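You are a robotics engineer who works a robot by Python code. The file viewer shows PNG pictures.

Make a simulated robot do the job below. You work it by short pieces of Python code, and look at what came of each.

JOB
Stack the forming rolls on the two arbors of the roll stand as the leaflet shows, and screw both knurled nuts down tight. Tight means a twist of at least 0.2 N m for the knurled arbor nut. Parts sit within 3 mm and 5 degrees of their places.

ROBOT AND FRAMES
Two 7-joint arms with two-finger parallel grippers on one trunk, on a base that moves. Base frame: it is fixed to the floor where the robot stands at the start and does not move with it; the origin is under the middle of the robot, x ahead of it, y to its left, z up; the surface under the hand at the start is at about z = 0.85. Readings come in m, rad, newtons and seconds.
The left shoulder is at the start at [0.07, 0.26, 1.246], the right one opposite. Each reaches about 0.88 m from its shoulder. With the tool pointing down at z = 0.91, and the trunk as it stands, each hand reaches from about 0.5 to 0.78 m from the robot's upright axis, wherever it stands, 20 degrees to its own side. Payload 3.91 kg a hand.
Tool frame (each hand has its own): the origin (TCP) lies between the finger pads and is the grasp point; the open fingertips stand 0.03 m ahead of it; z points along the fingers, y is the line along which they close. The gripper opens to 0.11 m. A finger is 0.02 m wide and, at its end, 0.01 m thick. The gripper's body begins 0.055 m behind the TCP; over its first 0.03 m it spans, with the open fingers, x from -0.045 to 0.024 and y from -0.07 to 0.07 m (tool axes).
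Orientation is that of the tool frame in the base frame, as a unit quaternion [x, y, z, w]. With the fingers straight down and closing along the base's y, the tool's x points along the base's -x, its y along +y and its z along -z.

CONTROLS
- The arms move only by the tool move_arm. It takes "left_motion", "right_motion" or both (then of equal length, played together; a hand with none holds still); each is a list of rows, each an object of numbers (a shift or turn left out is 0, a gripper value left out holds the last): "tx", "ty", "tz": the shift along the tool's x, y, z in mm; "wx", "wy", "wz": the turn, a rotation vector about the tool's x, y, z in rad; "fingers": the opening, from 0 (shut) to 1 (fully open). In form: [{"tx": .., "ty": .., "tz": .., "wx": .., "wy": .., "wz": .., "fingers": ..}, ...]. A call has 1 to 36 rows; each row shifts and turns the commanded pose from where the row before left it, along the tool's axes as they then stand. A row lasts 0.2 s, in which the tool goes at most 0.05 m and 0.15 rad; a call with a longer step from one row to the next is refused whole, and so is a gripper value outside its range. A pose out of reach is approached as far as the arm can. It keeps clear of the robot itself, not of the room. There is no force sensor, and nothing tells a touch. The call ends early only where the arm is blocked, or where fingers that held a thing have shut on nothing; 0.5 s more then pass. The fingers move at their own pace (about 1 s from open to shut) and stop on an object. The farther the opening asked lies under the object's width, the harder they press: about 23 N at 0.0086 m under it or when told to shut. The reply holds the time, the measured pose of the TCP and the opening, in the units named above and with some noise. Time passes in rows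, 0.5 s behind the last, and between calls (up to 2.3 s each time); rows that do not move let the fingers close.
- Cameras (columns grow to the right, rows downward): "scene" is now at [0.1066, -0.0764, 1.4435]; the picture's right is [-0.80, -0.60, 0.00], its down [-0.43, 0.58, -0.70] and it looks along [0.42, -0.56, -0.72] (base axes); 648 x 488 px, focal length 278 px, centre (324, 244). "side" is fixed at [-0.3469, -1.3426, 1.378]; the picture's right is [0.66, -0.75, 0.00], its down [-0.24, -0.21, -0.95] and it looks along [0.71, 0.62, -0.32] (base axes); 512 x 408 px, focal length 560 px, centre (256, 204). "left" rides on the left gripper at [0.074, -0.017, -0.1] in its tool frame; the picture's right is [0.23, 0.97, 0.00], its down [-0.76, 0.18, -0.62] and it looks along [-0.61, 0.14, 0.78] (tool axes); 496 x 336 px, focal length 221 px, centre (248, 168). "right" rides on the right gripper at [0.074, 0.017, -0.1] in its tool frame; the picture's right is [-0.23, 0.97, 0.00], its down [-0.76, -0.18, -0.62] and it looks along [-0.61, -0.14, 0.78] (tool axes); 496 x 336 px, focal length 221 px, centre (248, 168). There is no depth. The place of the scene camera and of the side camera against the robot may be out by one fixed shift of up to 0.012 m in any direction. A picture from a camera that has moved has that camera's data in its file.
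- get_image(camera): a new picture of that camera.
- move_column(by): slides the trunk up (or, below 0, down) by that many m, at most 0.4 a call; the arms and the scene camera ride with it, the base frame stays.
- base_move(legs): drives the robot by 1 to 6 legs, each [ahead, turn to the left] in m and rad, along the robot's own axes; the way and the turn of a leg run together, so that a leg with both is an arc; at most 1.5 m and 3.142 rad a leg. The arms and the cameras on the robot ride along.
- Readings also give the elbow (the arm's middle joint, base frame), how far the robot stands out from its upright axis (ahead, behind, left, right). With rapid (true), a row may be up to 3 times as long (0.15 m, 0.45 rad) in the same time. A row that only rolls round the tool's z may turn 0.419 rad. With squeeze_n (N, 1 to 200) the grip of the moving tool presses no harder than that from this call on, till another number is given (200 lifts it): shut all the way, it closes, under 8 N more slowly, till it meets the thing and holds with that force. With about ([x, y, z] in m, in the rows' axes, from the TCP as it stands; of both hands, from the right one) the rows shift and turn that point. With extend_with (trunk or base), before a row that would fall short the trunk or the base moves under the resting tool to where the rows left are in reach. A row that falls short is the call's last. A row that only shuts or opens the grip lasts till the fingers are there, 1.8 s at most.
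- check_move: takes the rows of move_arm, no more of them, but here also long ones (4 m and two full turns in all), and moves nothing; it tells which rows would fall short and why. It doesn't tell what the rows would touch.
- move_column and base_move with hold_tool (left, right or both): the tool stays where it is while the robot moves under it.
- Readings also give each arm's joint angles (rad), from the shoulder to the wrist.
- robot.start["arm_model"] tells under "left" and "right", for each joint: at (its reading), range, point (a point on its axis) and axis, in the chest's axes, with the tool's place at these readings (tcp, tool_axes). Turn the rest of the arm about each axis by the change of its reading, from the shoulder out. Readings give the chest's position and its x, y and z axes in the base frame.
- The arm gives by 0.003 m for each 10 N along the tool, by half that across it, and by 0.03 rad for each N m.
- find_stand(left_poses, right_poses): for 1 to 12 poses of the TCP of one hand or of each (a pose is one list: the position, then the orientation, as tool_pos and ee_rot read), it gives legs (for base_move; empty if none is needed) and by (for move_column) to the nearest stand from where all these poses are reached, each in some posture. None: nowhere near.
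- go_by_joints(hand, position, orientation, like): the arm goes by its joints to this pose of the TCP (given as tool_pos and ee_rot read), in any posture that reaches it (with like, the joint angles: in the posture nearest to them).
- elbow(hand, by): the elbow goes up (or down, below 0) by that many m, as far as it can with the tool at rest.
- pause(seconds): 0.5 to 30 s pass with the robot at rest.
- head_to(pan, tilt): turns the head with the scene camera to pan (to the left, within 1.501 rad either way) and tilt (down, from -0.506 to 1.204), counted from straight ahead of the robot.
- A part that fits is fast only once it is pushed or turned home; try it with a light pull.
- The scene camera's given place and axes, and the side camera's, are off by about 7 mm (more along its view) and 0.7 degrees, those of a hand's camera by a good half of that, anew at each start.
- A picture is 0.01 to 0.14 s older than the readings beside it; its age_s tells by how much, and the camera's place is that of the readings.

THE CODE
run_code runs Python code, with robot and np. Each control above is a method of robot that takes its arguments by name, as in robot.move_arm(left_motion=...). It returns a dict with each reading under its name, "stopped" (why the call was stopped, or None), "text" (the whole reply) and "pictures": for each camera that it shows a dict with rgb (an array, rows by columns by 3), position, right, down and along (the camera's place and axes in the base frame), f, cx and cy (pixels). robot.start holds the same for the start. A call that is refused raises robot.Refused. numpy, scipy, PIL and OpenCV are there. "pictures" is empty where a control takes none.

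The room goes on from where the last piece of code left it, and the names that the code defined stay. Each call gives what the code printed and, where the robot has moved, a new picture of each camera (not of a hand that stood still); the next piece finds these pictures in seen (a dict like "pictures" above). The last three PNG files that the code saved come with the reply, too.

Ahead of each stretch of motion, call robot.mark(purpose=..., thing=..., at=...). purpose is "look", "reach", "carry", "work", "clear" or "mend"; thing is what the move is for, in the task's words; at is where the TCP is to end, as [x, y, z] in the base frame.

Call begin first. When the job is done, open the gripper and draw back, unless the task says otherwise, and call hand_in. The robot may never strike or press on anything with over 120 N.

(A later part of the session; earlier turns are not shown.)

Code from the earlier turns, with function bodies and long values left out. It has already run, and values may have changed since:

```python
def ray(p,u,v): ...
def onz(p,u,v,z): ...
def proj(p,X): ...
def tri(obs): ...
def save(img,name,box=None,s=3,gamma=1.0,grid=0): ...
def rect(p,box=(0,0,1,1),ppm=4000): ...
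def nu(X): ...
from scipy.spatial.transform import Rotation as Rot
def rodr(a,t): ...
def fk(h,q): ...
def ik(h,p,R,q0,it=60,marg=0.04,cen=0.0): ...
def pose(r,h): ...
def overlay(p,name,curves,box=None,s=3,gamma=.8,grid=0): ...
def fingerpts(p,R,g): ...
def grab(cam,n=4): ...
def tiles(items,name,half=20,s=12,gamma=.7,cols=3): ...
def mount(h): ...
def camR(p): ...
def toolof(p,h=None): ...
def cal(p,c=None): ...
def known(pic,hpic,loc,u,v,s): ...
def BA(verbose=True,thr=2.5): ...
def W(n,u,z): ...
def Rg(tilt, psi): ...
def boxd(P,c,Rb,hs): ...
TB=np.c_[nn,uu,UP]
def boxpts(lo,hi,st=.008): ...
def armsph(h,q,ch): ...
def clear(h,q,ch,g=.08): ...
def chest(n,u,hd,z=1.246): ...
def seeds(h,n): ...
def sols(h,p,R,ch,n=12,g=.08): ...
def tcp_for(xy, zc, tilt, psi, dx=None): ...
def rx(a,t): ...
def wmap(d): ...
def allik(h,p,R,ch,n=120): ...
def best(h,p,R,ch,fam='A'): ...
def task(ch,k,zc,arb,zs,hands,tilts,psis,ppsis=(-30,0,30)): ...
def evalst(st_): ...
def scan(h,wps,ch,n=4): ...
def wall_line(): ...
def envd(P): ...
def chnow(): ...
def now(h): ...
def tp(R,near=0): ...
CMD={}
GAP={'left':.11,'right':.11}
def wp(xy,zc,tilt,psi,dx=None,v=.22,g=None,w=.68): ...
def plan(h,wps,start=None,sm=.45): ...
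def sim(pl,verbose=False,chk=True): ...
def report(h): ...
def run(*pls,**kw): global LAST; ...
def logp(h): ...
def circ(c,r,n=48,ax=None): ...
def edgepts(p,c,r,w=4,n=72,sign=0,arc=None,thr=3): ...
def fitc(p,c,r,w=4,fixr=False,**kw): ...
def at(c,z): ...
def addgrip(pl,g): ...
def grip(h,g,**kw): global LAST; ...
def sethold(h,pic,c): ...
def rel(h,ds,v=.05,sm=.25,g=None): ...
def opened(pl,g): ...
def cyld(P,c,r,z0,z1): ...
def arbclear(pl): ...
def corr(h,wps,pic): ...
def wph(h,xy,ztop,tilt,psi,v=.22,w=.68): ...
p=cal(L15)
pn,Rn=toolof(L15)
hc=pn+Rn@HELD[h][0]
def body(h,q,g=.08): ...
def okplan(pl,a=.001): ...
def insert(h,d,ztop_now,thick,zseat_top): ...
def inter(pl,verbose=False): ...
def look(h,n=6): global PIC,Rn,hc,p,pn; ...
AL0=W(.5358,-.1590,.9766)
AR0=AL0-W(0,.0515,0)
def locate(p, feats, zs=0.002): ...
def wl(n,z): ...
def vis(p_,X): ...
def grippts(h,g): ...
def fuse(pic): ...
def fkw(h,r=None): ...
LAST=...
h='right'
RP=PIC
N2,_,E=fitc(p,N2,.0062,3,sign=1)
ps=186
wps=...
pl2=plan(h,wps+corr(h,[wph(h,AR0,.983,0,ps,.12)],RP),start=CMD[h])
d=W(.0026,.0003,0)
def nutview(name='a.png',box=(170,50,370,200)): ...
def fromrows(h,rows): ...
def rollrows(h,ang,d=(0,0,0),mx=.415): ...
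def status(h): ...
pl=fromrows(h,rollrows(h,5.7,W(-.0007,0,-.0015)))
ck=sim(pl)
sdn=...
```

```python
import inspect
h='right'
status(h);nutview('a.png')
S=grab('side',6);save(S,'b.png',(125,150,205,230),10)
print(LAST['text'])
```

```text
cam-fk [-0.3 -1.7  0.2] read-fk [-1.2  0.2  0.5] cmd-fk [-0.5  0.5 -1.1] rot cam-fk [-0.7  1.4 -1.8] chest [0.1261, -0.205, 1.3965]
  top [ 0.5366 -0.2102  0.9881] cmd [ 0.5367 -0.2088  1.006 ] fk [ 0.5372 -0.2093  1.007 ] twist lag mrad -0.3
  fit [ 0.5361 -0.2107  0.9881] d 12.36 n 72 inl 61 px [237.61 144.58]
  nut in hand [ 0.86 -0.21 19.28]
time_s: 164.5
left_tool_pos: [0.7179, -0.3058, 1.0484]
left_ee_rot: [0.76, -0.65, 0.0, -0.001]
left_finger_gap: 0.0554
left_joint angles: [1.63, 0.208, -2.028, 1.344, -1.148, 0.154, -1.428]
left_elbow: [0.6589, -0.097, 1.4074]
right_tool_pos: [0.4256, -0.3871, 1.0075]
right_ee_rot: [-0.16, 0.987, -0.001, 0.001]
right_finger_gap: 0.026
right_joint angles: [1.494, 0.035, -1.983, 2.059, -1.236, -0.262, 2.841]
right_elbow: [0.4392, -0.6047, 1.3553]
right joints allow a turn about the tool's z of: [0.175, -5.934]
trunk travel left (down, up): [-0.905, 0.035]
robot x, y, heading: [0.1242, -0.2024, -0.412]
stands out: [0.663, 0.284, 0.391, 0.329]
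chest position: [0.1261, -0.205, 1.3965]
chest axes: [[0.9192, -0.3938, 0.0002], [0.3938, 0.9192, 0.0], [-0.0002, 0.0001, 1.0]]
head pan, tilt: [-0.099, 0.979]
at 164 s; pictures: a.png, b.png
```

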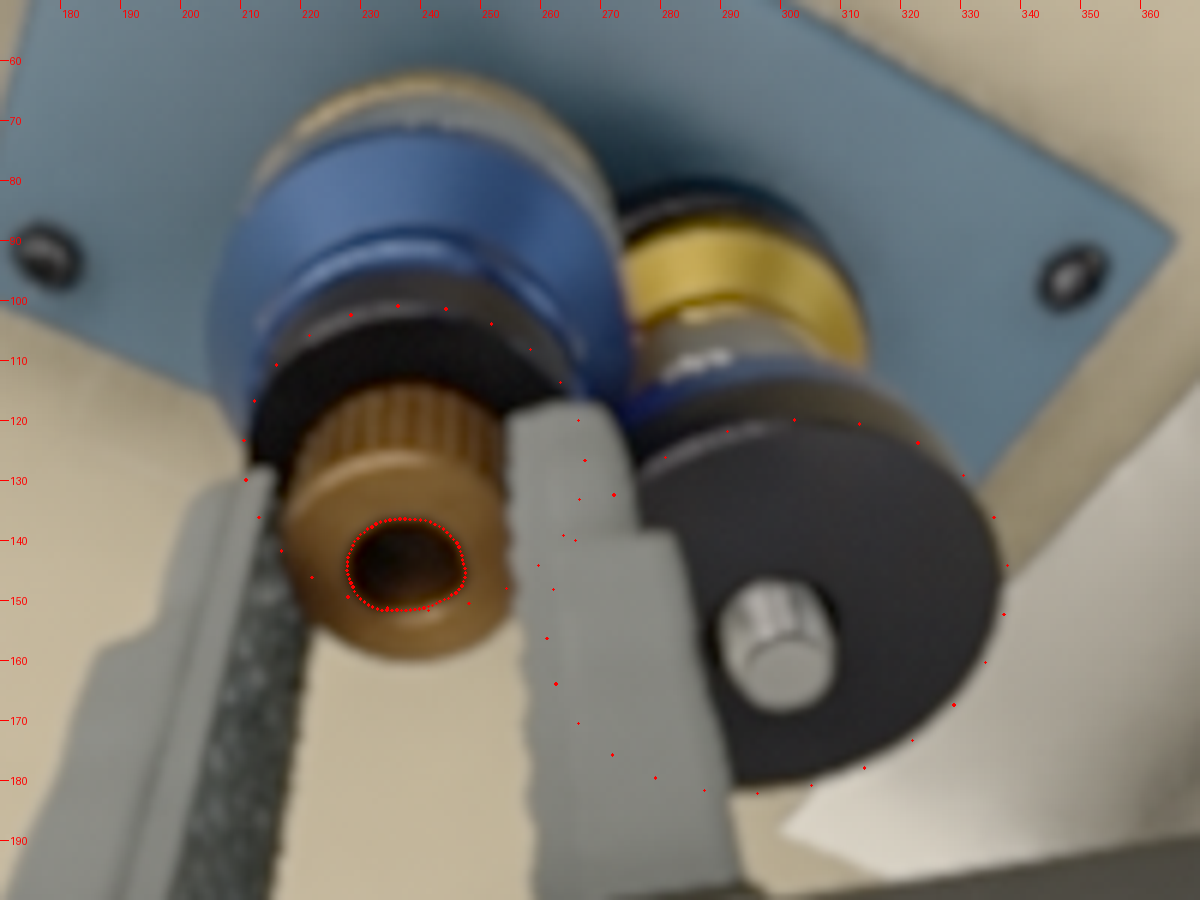

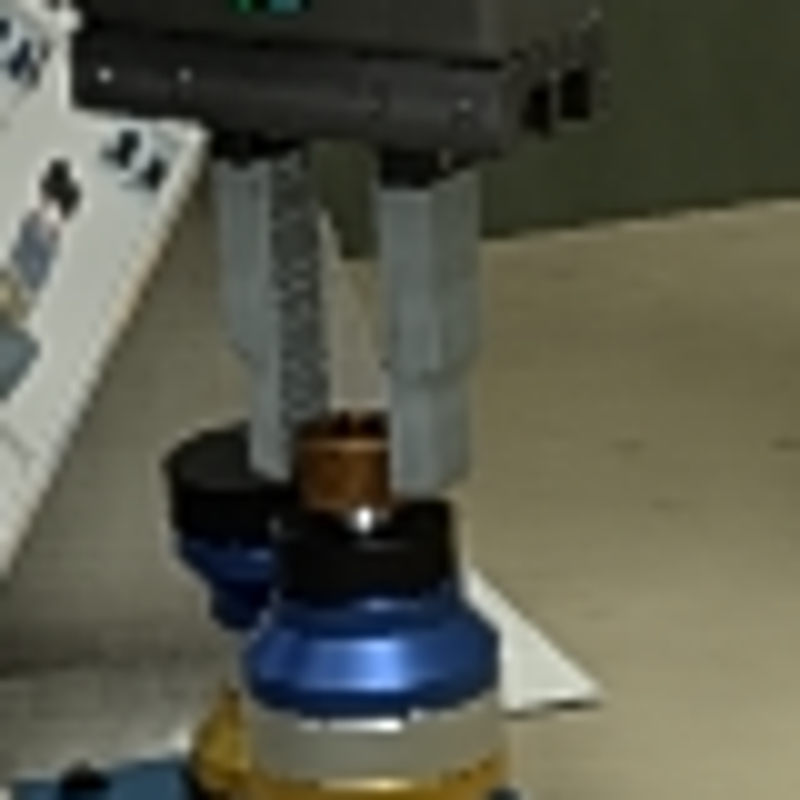

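```python
def feedrows(h,ang,dz=0.,mx=.415):
    # pure rolls may be .419 rad; rows that also shift only .15 rad -> feed is put in the short first and last rows
    s=np.sign(ang);a=abs(ang)-.28;n=max(1,int(np.ceil(a/mx)));w=a/n
    return [dict(tz=dz*500,wz=s*.14)]+[dict(wz=s*w)]*n+[dict(tz=dz*500,wz=s*.14)]
# is a long roll with a small axial feed accepted?
try:
    print(robot.check_move(right_motion=[dict(tz=.1,wz=-.4)])['text'])
except Exception as e: print('ref',e)
robot.mark(purpose='work',thing='knurled arbor nut',at=[float(x) for x in CMD[h][0]])
pl=fromrows(h,[dict(fingers=.038/.11)]+rollrows(h,-5.7,(0,0,.0005)))
print(len(pl['rows']),robot.check_move(right_motion=pl['rows'])['text'])
run(pl);status(h);nutview('a.png')
```

```text
every row is in reach
16 every row is in reach
right t 168.3 stopped None tcp [ 0.5364 -0.211   1.0079] tilt,psi -0.12 186.18 gap 0.0379 chest z 1.3968
  err mm(n,u,z) [-0.31 -2.24  1.41] mrad [-1.  -2.2  3.2]
  q [ 1.689 -0.089 -2.257  2.079 -0.894 -0.209 -2.808] {'leaf': 0.094, 'wall': 0.287, 'table': 0.122, 'chest': 0.164}
  cam-fk [ 1.  -1.1  2.4] read-fk [0.5 0.2 0.5] cmd-fk [1.3 1.1 1. ] rot cam-fk [ 0.4 -1.8 -1.4] chest [0.1266, -0.205, 1.3968]
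  top [ 0.5354 -0.2107  0.9871] cmd [ 0.5367 -0.2088  1.0065] fk [ 0.5353 -0.2099  1.0054] twist lag mrad 4.6
  fit [ 0.5359 -0.2113  0.9871] d 12.18 n 72 inl 72 px [237.11 146.14]
  nut in hand [-0.22 -0.83 19.28]
at 168 s; pictures: scene, right, side, a.png
```

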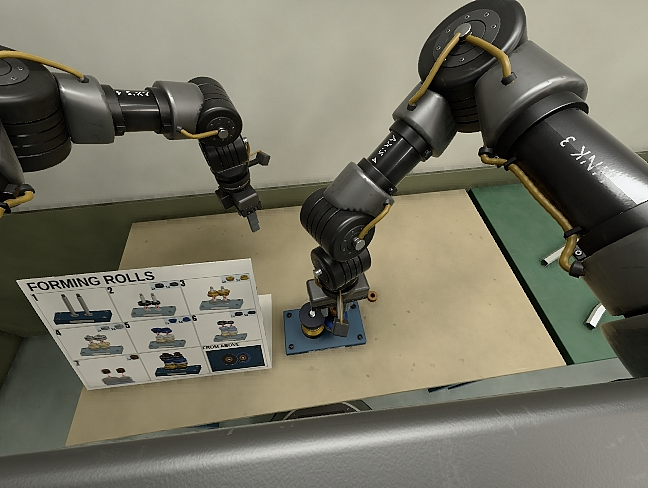

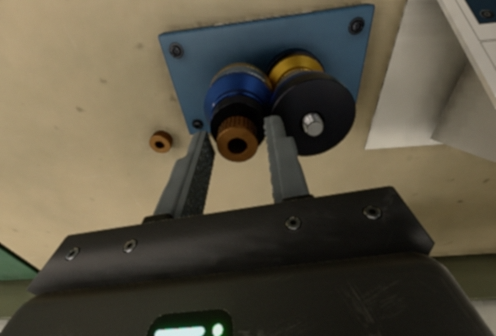

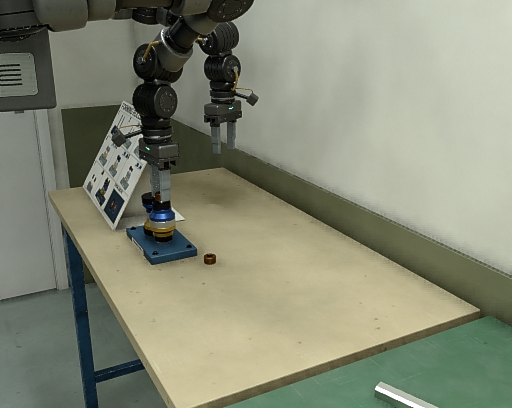

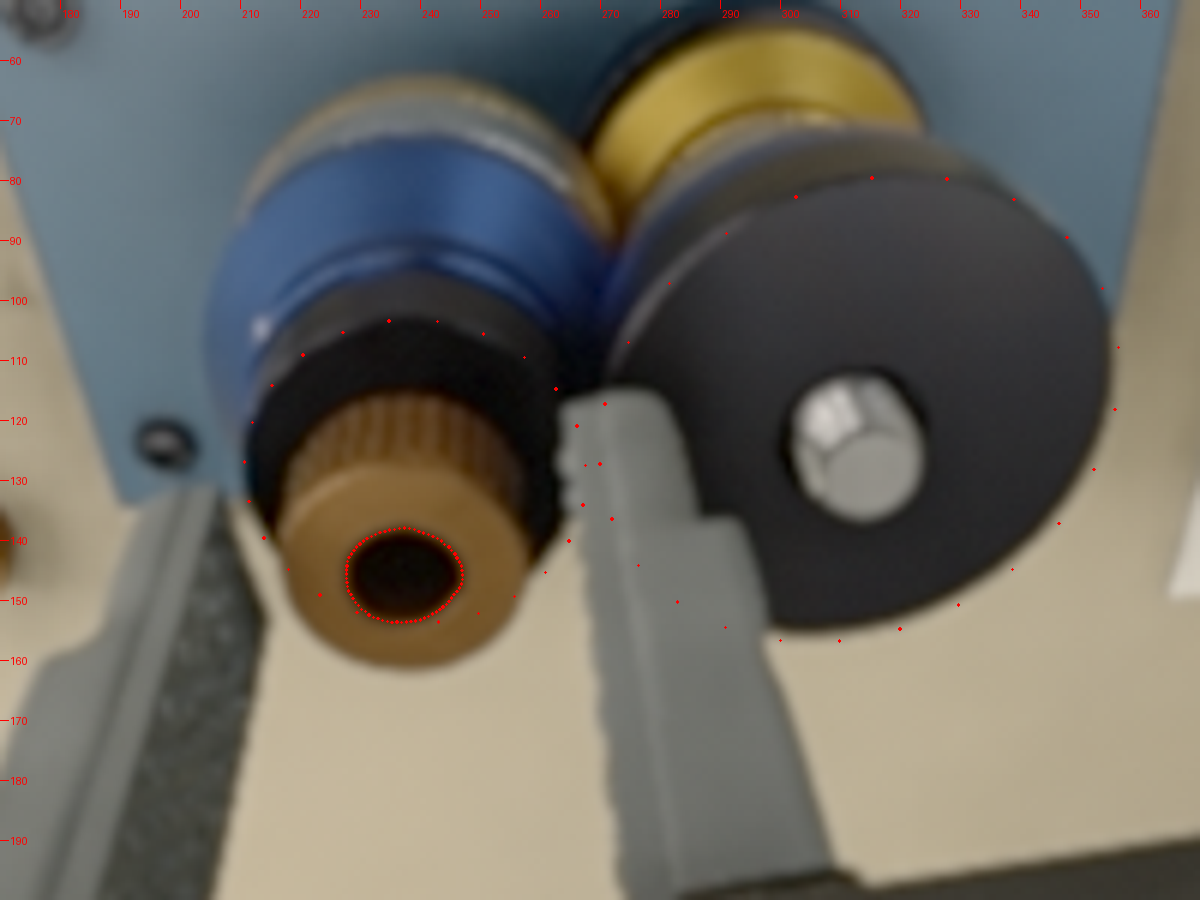

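```python
grip(h,.015)
run(fromrows(h,feedrows(h,5.7,.0016)));status(h);nutview('a.png')
S2=grab('side',6);tiles([(S,160,200),(S2,160,200)],'b.png',25,12,2)
```

```text
right t 169.1 stopped None tcp [ 0.5366 -0.2114  1.0078] tilt,psi -0.1 186.15 gap 0.0264 chest z 1.3968
  err mm(n,u,z) [-0.05 -2.56  1.3 ] mrad [-1.7 -1.9  2.7]
  q [ 1.689 -0.089 -2.257  2.077 -0.894 -0.208 -2.808] {'leaf': 0.094, 'wall': 0.287, 'table': 0.122, 'chest': 0.165}
right t 172.8 stopped None tcp [ 0.5374 -0.21    1.0041] tilt,psi -0.07 -140.38 gap 0.0264 chest z 1.3949
  err mm(n,u,z) [ 0.72 -1.22 -0.81] mrad [-1.7 -3.1  3.6]
  q [ 1.496  0.033 -1.991  2.059 -1.227 -0.264  2.838] {'leaf': 0.106, 'wall': 0.288, 'table': 0.12, 'chest': 0.165}
  cam-fk [ 0.7 -0.7 -1.3] read-fk [-1.1 -0.3 -0.6] cmd-fk [-0.   0.5 -0.5] rot cam-fk [-1.7  0.7  0.5] chest [0.1248, -0.2052, 1.3949]
  top [ 0.5364 -0.2101  0.9858] cmd [ 0.5367 -0.2088  1.0049] fk [ 0.5367 -0.2093  1.0054] twist lag mrad 3.0
  fit [ 0.5366 -0.2103  0.9858] d 12.29 n 72 inl 67 px [237.53 145.65]
  nut in hand [ 0.09 -0.47 19.28]
at 173 s; pictures: scene, right, side, a.png, b.png
```

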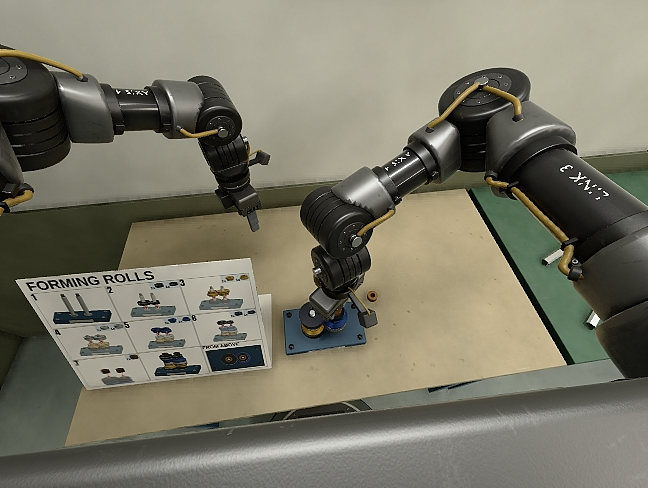

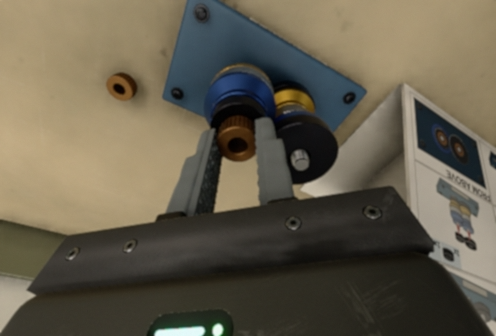

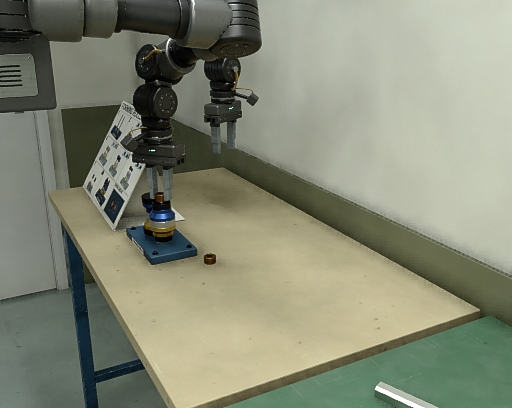

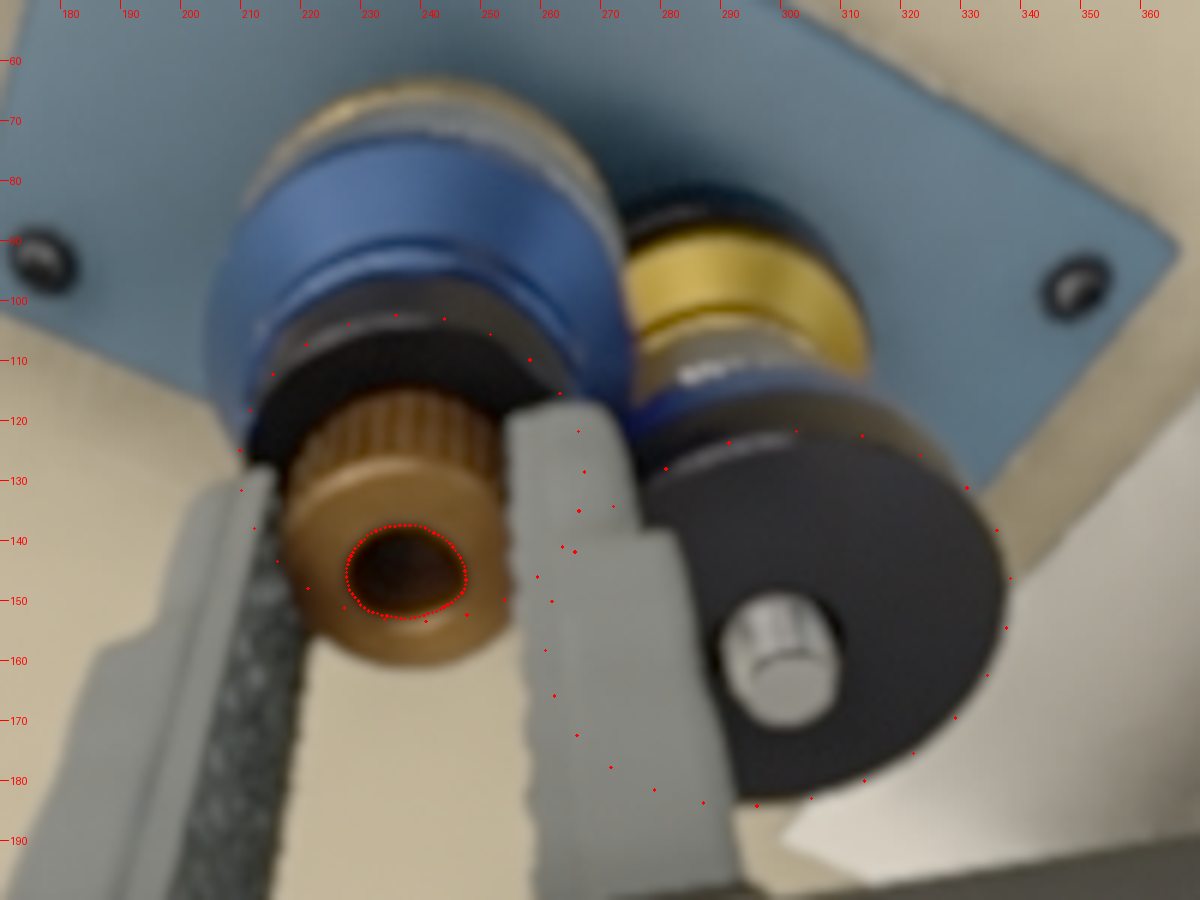

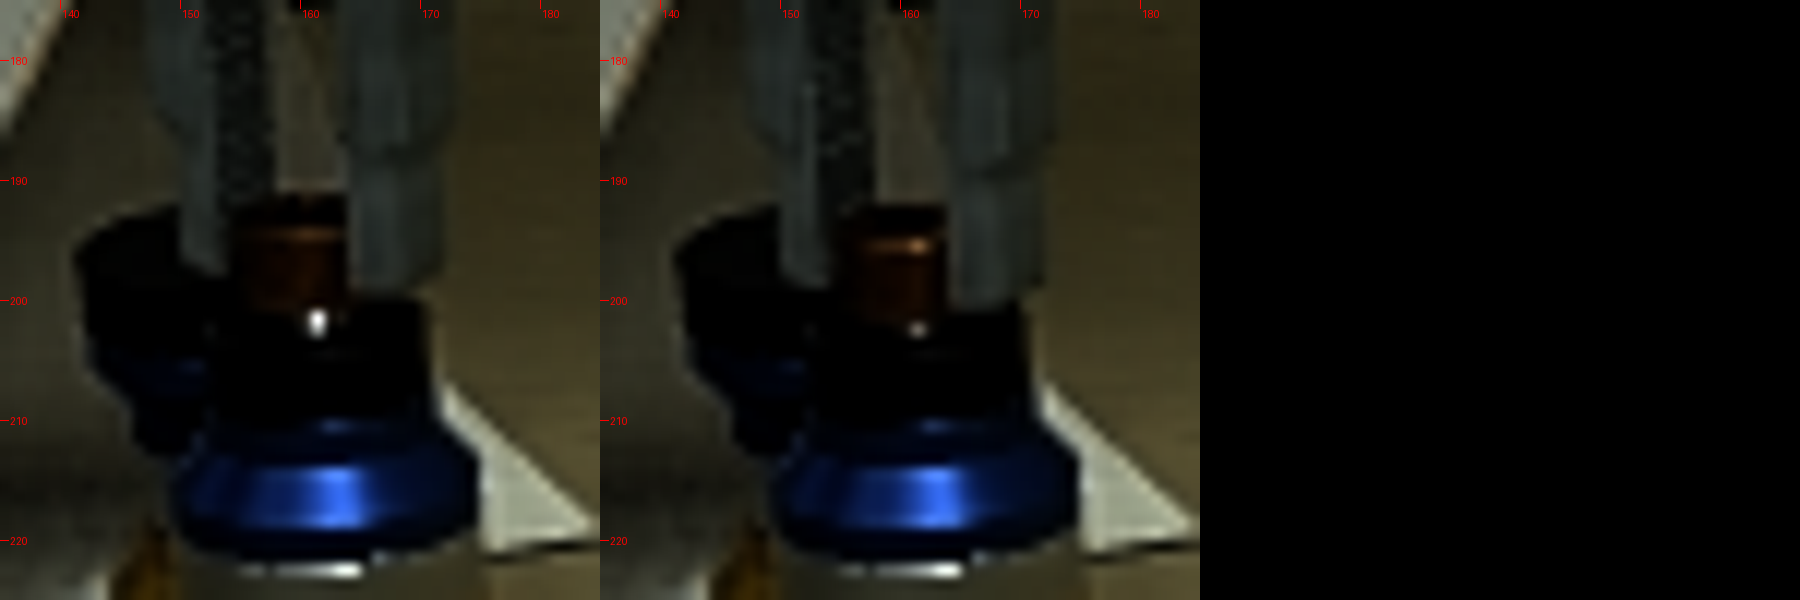

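```python
def back(h,ang=5.7,dz=0.,g=.038):
    run(fromrows(h,[dict(fingers=g/.11)]+rollrows(h,-ang,(0,0,dz))))
back(h);status(h);nutview('c.png')
grip(h,.015)
run(fromrows(h,feedrows(h,5.7,.0018)));status(h);nutview('a.png')
S3=grab('side',6);tiles([(S,160,200),(S2,160,200),(S3,160,200)],'b.png',20,14,3)
```

```text
right t 176.7 stopped None tcp [ 0.5365 -0.2115  1.0048] tilt,psi -0.15 186.46 gap 0.0381 chest z 1.3959
  err mm(n,u,z) [-0.21 -2.69 -0.03] mrad [ 3.5 -2.2  8.1]
  q [ 1.702 -0.096 -2.279  2.079 -0.862 -0.211 -2.813] {'leaf': 0.095, 'wall': 0.288, 'table': 0.12, 'chest': 0.165}
  cam-fk [-0.3 -1.5  0.2] read-fk [0.  0.8 0.1] cmd-fk [-0.1  1.2  0.2] rot cam-fk [-0.2  1.2  0.8] chest [0.126, -0.2057, 1.3959]
  top [ 0.5364 -0.2106  0.9856] cmd [ 0.5367 -0.2088  1.0049] fk [ 0.5368 -0.21    1.0046] twist lag mrad 7.3
  fit [ 0.5364 -0.2108  0.9856] d 12.16 n 72 inl 72 px [237.57 145.52]
  nut in hand [ 0.18 -0.42 19.28]
right t 177.5 stopped None tcp [ 0.5365 -0.2114  1.005 ] tilt,psi -0.13 186.44 gap 0.0261 chest z 1.3959
  err mm(n,u,z) [-0.21 -2.58  0.17] mrad [ 2.7 -2.   7.6]
  q [ 1.702 -0.096 -2.278  2.079 -0.864 -0.209 -2.813] {'leaf': 0.095, 'wall': 0.288, 'table': 0.12, 'chest': 0.165}
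right t 181.2 stopped None tcp [ 0.5378 -0.2102  1.0036] tilt,psi -0.07 -140.51 gap 0.0261 chest z 1.3961
  err mm(n,u,z) [ 1.13 -1.44  0.53] mrad [ 0.8 -0.8  1.4]
  q [ 1.491  0.037 -1.997  2.054 -1.218 -0.269  2.829] {'leaf': 0.106, 'wall': 0.287, 'table': 0.118, 'chest': 0.166}
  cam-fk [ 0.9 -0.4  0.9] read-fk [-0.4 -0.2 -0.4] cmd-fk [-0.2  1.1  0.4] rot cam-fk [-2.4  1.2 -0.2] chest [0.1258, -0.2053, 1.3961]
  top [ 0.5368 -0.2106  0.9837] cmd [ 0.5367 -0.2088  1.0031] fk [ 0.5369 -0.2099  1.0027] twist lag mrad 1.6
  fit [ 0.5369 -0.2108  0.9837] d 12.52 n 72 inl 60 px [237.56 145.41]
  nut in hand [ 0.26 -0.4  19.28]
at 181 s; pictures: scene, side, c.png, a.png, b.png
```

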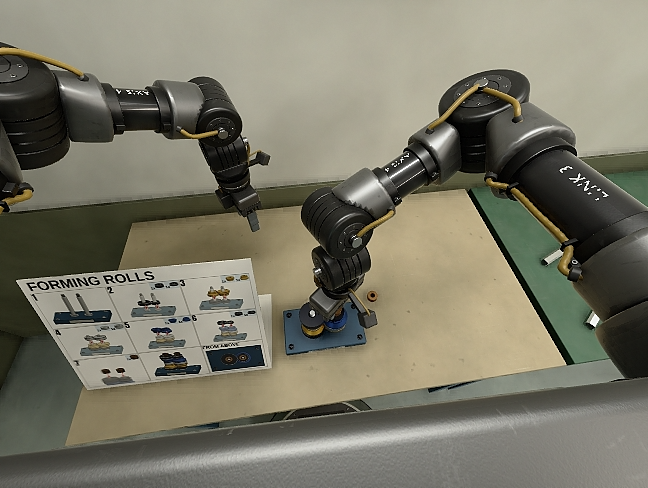

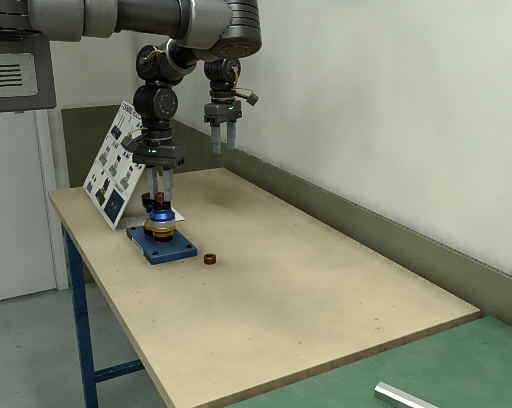

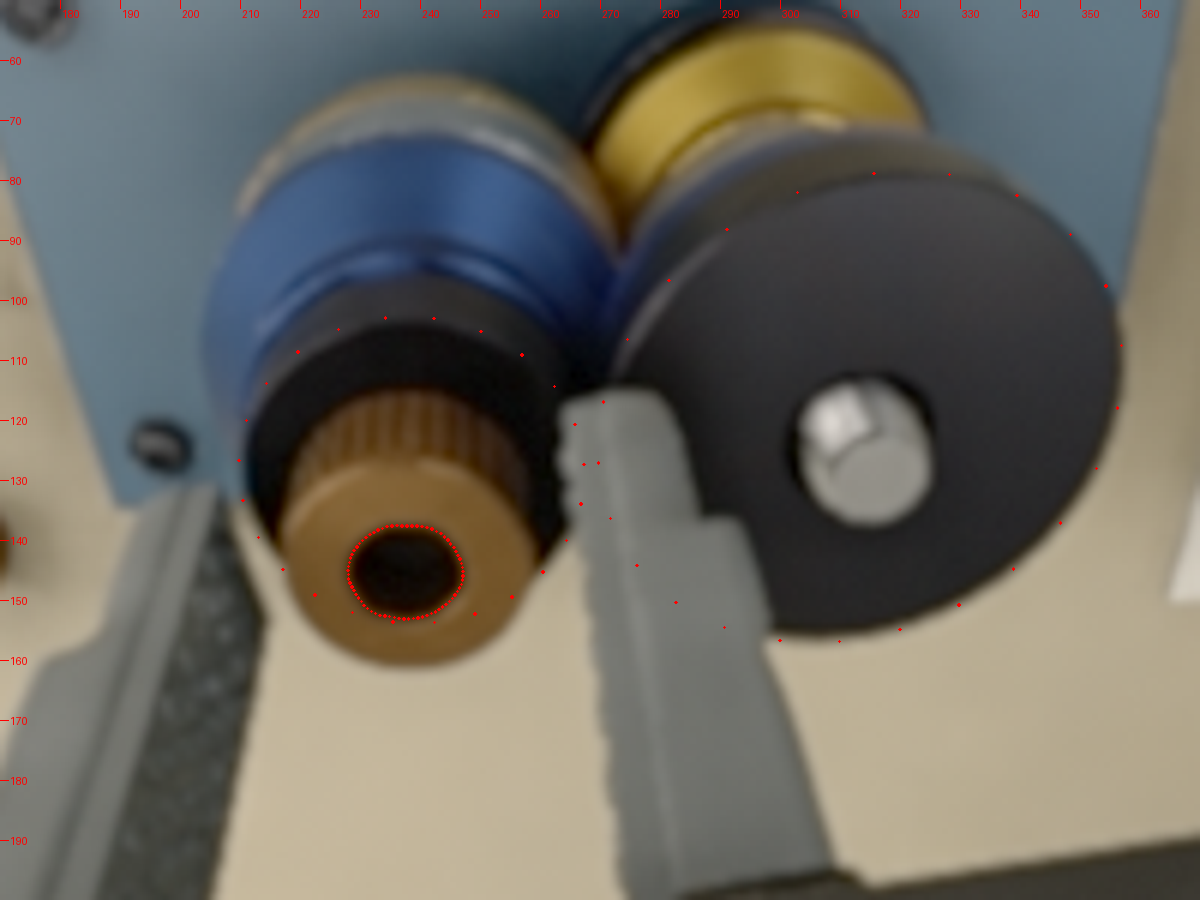

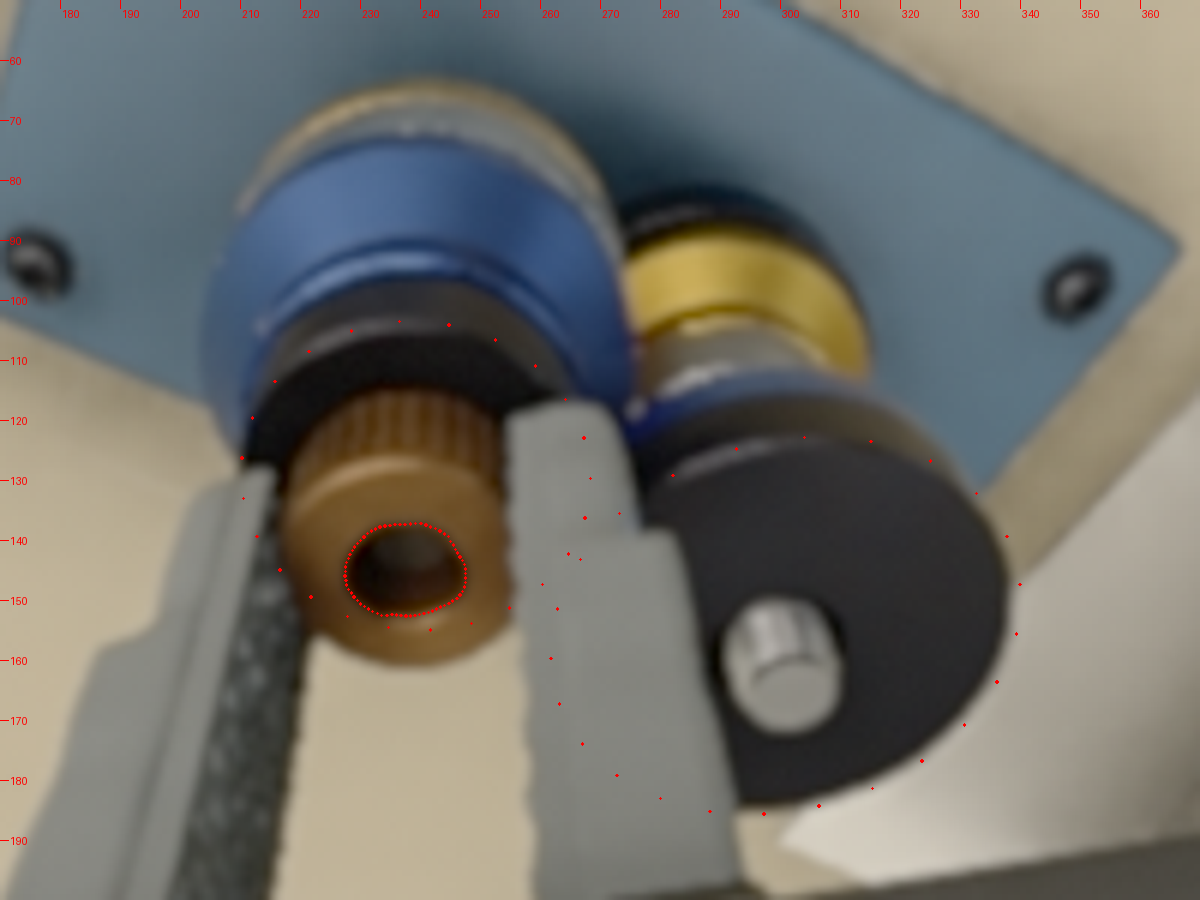

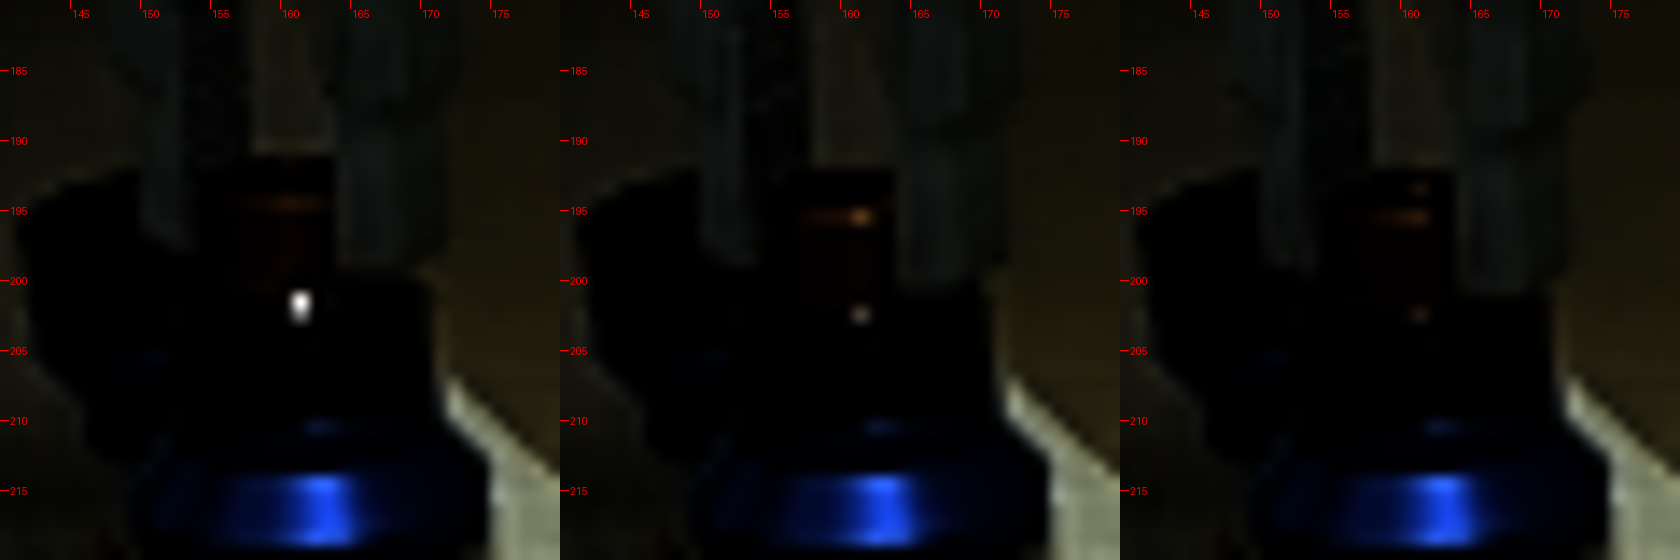

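```python
from scipy.ndimage import map_coordinates, gaussian_filter1d
KN=[]
def knurl(tag=''):
    # brightness along the nut's flank that faces the hand camera, by angle in the tool frame
    ho,_,_=fitc(p,hc,.0062,2.5);c=Rn.T@(ho-pn);a0=np.arctan2(.017,.074);A=a0+np.radians(np.arange(-45,45.1,.5));g=PIC['rgb'].astype(float)[...,:2].sum(2);v=0
    for dz in(.005,.007,.009,.011):
        X=pn+(c+np.c_[.013*np.cos(A),.013*np.sin(A),0*A+dz])@Rn.T;uv=np.array([proj(p,x) for x in X]).reshape(len(A),-1)
        v=v+map_coordinates(g,[uv[:,1]-.5,uv[:,0]-.5],order=3)
    v=v/gaussian_filter1d(v,12,mode='nearest')-1;w=np.hanning(len(A));Ns=np.arange(16,60)
    F=np.array([(v*w*np.exp(-1j*N*(A-a0))).sum()/w.sum() for N in Ns]);k=np.argmax(abs(F));KN.append((tag,v,F))
    print('  knurl',tag,'N',Ns[k],'amp',round(abs(F[k]),4),'phase deg (of one tooth=360)',round(np.degrees(np.angle(F[k])),0))
knurl('end3');look(h);knurl('end3 again')
back(h);grip(h,.015);status(h);knurl('start4')
run(fromrows(h,feedrows(h,5.7,.0014)));status(h);knurl('end4');nutview('a.png')
S4=grab('side',6);save(S4,'b.png',(135,175,185,225),16,gamma=.5)
```

```text
fit [ 0.5369 -0.2108  0.9837] d 12.52 n 72 inl 60 px [237.56 145.41]
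  knurl end3 N 28 amp 0.0612 phase deg (of one tooth=360) -78.0
  fit [ 0.5369 -0.2108  0.9837] d 12.53 n 72 inl 60 px [237.55 145.44]
  knurl end3 again N 28 amp 0.0606 phase deg (of one tooth=360) -79.0
right t 185.1 stopped None tcp [ 0.5357 -0.2099  1.003 ] tilt,psi 0.06 186.18 gap 0.0381 chest z 1.3951
  err mm(n,u,z) [-0.97 -1.15 -0.07] mrad [1.4 1.3 3.2]
  q [ 1.667 -0.075 -2.239  2.072 -0.918 -0.218 -2.82 ] {'leaf': 0.094, 'wall': 0.287, 'table': 0.117, 'chest': 0.165}
right t 185.9 stopped None tcp [ 0.5363 -0.2108  1.0025] tilt,psi -0.03 186.24 gap 0.0258 chest z 1.3964
  err mm(n,u,z) [-0.34 -2.   -0.54] mrad [ 1.3 -0.4  4.1]
  q [ 1.667 -0.075 -2.239  2.07  -0.918 -0.216 -2.822] {'leaf': 0.094, 'wall': 0.286, 'table': 0.118, 'chest': 0.166}
  cam-fk [ 0.2 -1.3  0. ] read-fk [ 0.5 -0.2  1.3] cmd-fk [0.5 0.7 0.5] rot cam-fk [ 0.1 -0.7 -0.6] chest [0.1267, -0.2055, 1.3964]
  top [ 0.536  -0.2104  0.9838] cmd [ 0.5367 -0.2088  1.0031] fk [ 0.5361 -0.2095  1.0025] twist lag mrad 4.8
  fit [ 0.5366 -0.2107  0.9838] d 12.22 n 72 inl 72 px [237.6  146.22]
  knurl start4 N 28 amp 0.0665 phase deg (of one tooth=360) -165.0
right t 190.2 stopped None tcp [ 0.5349 -0.2108  1.0002] tilt,psi -0.12 -140.28 gap 0.0258 chest z 1.3944
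  err mm(n,u,z) [-1.8  -1.97 -1.45] mrad [ 3.2 -0.   5.3]
  q [ 1.499  0.03  -2.016  2.054 -1.199 -0.269  2.829] {'leaf': 0.106, 'wall': 0.287, 'table': 0.115, 'chest': 0.166}
  cam-fk [-1.1 -0.5 -0.2] read-fk [0.4 0.4 0.4] cmd-fk [0.7 1.4 1.3] rot cam-fk [1.6 0.4 0.3] chest [0.1254, -0.205, 1.3944]
  top [ 0.5357 -0.2108  0.9814] cmd [ 0.5367 -0.2088  1.0017] fk [ 0.536  -0.2102  1.0004] twist lag mrad 5.0
  fit [ 0.5361 -0.2107  0.9814] d 12.23 n 72 inl 72 px [237.69 145.95]
  knurl end4 N 28 amp 0.0651 phase deg (of one tooth=360) -140.0
  fit [ 0.5361 -0.2107  0.9814] d 12.23 n 72 inl 72 px [237.69 145.95]
  nut in hand [-0.16 -0.43 19.28]
at 190 s; pictures: scene, side, a.png, b.png
```

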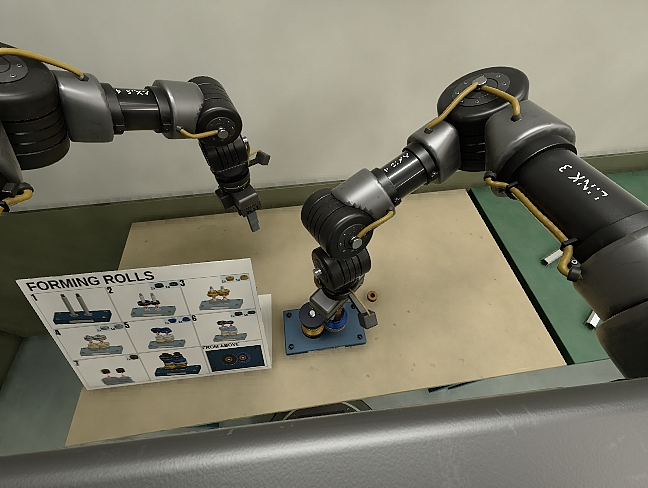

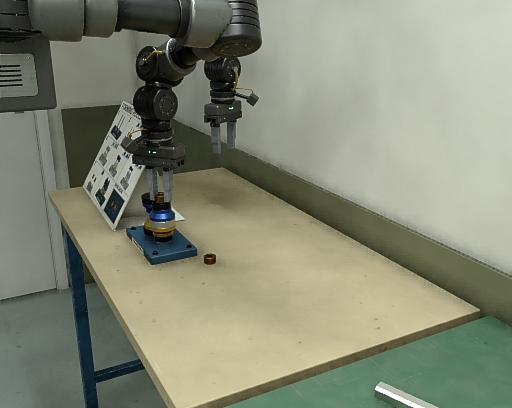

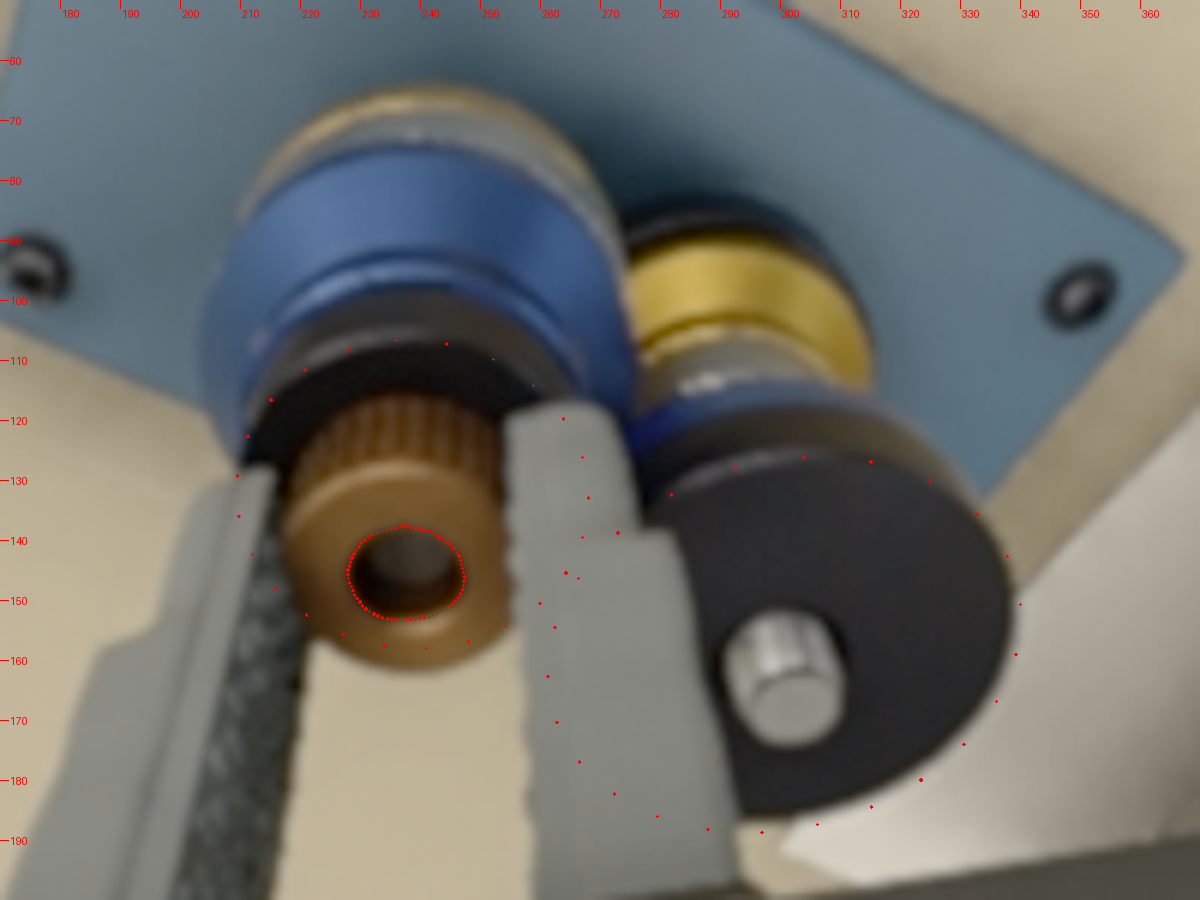

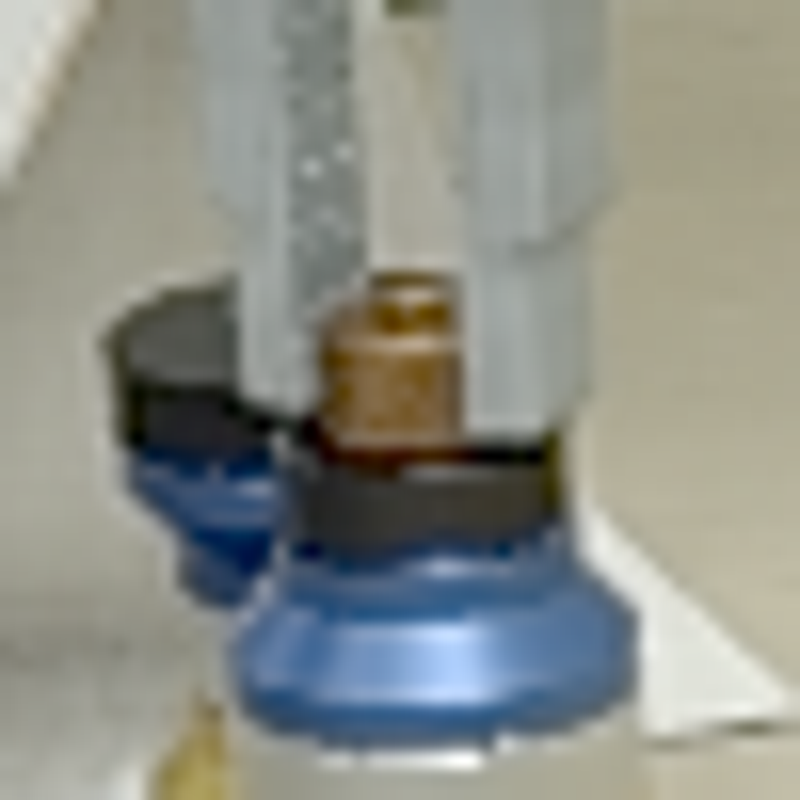

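```python
back(h);grip(h,.015);status(h);knurl('start5')
run(fromrows(h,feedrows(h,1.9,.0005)));status(h);knurl('5a');nutview('a.png')
```

```text
right t 194.5 stopped None tcp [ 0.5367 -0.2097  1.0022] tilt,psi 0.03 186.29 gap 0.0377 chest z 1.3933
  err mm(n,u,z) [ 0.04 -0.93  0.57] mrad [1.9 0.7 5. ]
  q [ 1.686 -0.084 -2.253  2.077 -0.897 -0.211 -2.817] {'leaf': 0.094, 'wall': 0.288, 'table': 0.118, 'chest': 0.165}
right t 195.5 stopped None tcp [ 0.5369 -0.2096  1.002 ] tilt,psi 0.03 186.26 gap 0.0259 chest z 1.3933
  err mm(n,u,z) [ 0.28 -0.81  0.37] mrad [1.4 0.7 4.6]
  q [ 1.686 -0.084 -2.253  2.077 -0.897 -0.209 -2.817] {'leaf': 0.095, 'wall': 0.288, 'table': 0.118, 'chest': 0.165}
  cam-fk [ 0.9  0.2 -2.3] read-fk [ 0.8 -0.5 -2.7] cmd-fk [ 0.6  1.1 -2.7] rot cam-fk [ 1.3  0.3 -3.6] chest [0.125, -0.2051, 1.3933]
  top [ 0.5362 -0.2105  0.9838] cmd [ 0.5367 -0.2088  1.0017] fk [ 0.5361 -0.2098  1.0043] twist lag mrad 8.2
  fit [ 0.536  -0.2106  0.9838] d 12.31 n 72 inl 67 px [237.62 145.19]
  knurl start5 N 28 amp 0.0714 phase deg (of one tooth=360) 134.0
right t 197.1 stopped None tcp [ 0.5362 -0.2105  1.0008] tilt,psi -0.23 77.5 gap 0.0258 chest z 1.3948
  err mm(n,u,z) [-0.46 -1.73 -0.39] mrad [-4.4 -1.   6.3]
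  q [ 1.588 -0.023 -2.133  2.059 -1.059 -0.236 -0.946] {'leaf': 0.064, 'wall': 0.285, 'table': 0.116, 'chest': 0.166}
  cam-fk [-0.3 -0.6 -0.3] read-fk [-0.  -0.6  0.1] cmd-fk [0.2 1.1 0.1] rot cam-fk [-0.5 -0.6  0.7] chest [0.1258, -0.2055, 1.3948]
  top [ 0.5361 -0.2104  0.9819] cmd [ 0.5367 -0.2088  1.0012] fk [ 0.5365 -0.2099  1.0011] twist lag mrad 5.6
  fit [ 0.5362 -0.2105  0.9819] d 12.83 n 72 inl 65 px [238.07 145.55]
  knurl 5a N 28 amp 0.0343 phase deg (of one tooth=360) -121.0
  fit [ 0.5362 -0.2105  0.9819] d 12.83 n 72 inl 65 px [238.07 145.55]
  nut in hand [ 0.08 -0.11 19.28]
at 197 s; pictures: scene, right, side, a.png
```

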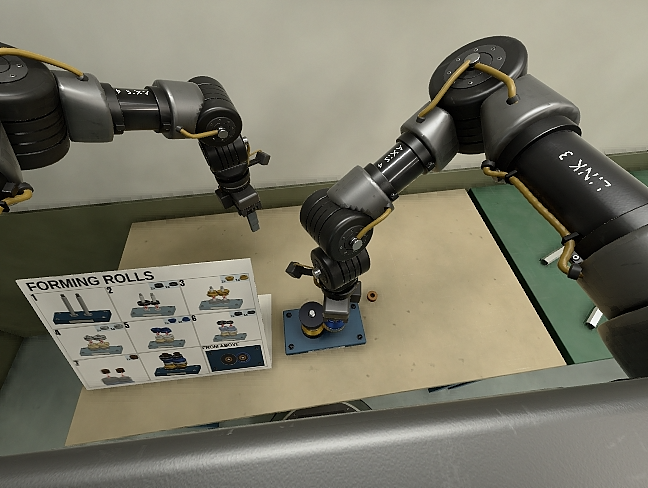

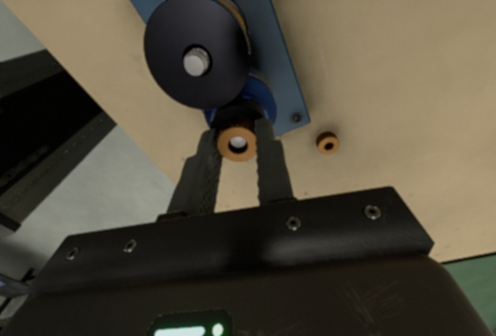

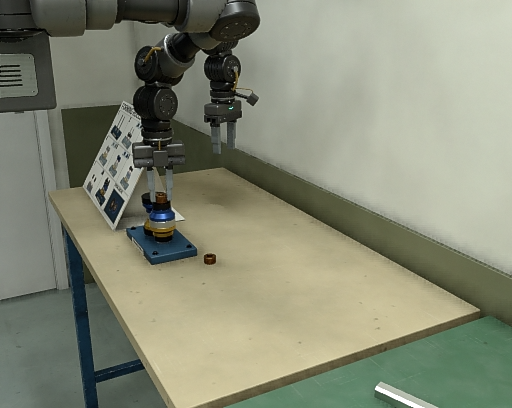

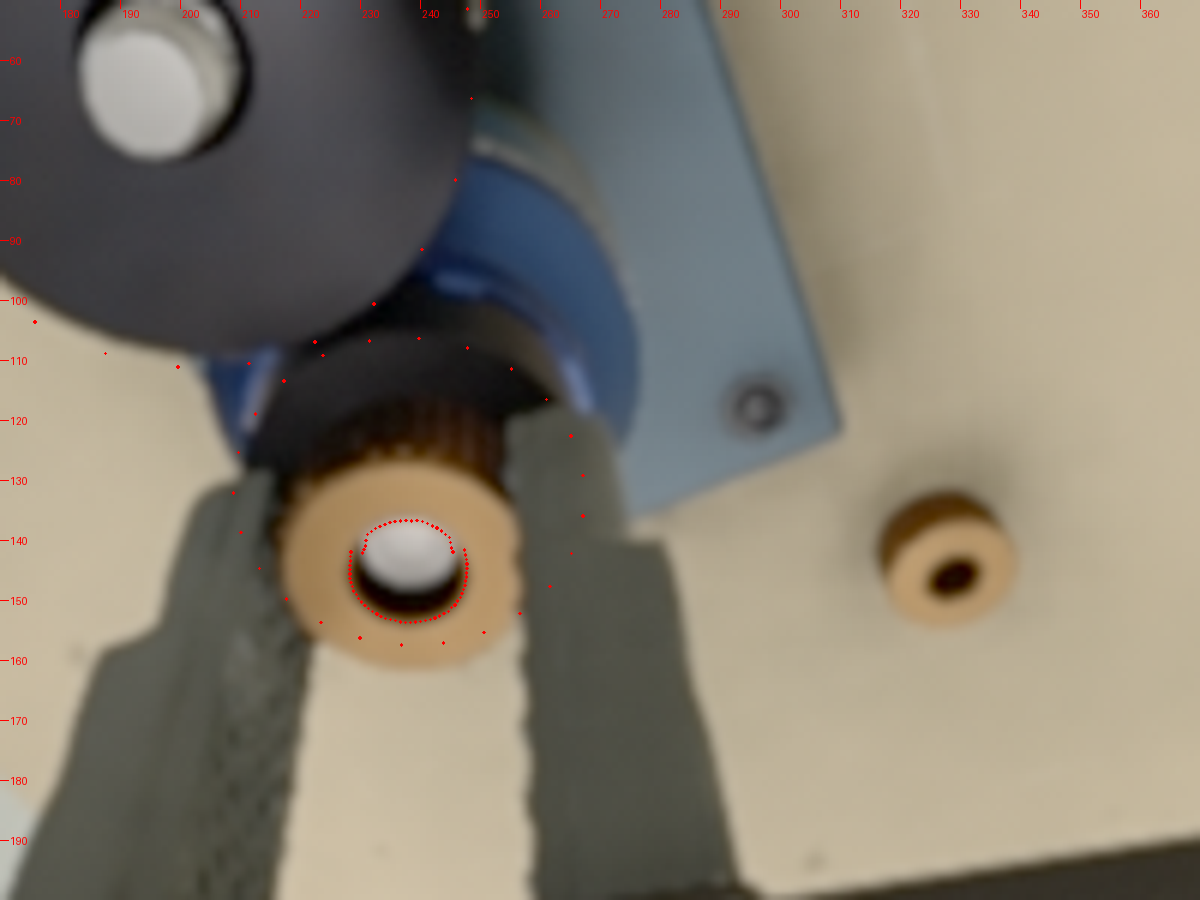

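```python
P5a=PIC
def twist(h,n=12):
    o=[]
    for i in range(n):
        r=robot.get_image(camera=h)
        if h+'_ee_rot' in r: o.append(Rot.from_matrix(Rot.from_quat(r[h+'_ee_rot']).as_matrix()@CMD[h][1].T).as_rotvec()[2]*1000)
    print('  twist by readings',np.round(o,1), 'j7',LAST[h+'_joint angles'][6])
twist(h,3)
run(fromrows(h,[dict(wz=.105)]*3));status(h);knurl('5b');twist(h,3)
P5b=PIC
def two(Ps,name,box=(210,105,265,165),s=12,gamma=.5):
    from PIL import Image
    ims=[Image.fromarray((255*(np.clip(P['rgb'][box[1]:box[3],box[0]:box[2]],0,255)/255.)**gamma).astype(np.uint8)).resize(((box[2]-box[0])*s,(box[3]-box[1])*s),Image.BICUBIC) for P in Ps]
    Image.fromarray(np.hstack([np.array(i) for i in ims])).save(name)
two([P5a,P5b],'a.png')
```

```text
twist by readings [] j7 -0.946
right t 198.1 stopped None tcp [ 0.5356 -0.2113  1.0017] tilt,psi -0.2 59.16 gap 0.0258 chest z 1.3945
  err mm(n,u,z) [-1.07 -2.47  0.5 ] mrad [-3.1  1.8  1.2]
  q [ 1.581 -0.017 -2.117  2.061 -1.077 -0.236 -0.627] {'leaf': 0.07, 'wall': 0.285, 'table': 0.117, 'chest': 0.166}
  cam-fk [-0.6 -1.6 -0.8] read-fk [ 0.1 -0.5 -1.4] cmd-fk [ 0.5  0.9 -1.3] rot cam-fk [ 1.2  0.8 -0.5] chest [0.1258, -0.2065, 1.3945]
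  top [ 0.5358 -0.2103  0.9827] cmd [ 0.5367 -0.2088  1.0012] fk [ 0.5362 -0.2097  1.0024] twist lag mrad 1.7
  fit [ 0.5358 -0.2105  0.9827] d 12.88 n 72 inl 72 px [238.08 145.53]
  knurl 5b N 29 amp 0.06 phase deg (of one tooth=360) -142.0
  twist by readings [] j7 -0.627
at 198 s; pictures: scene, right, side, a.png
```

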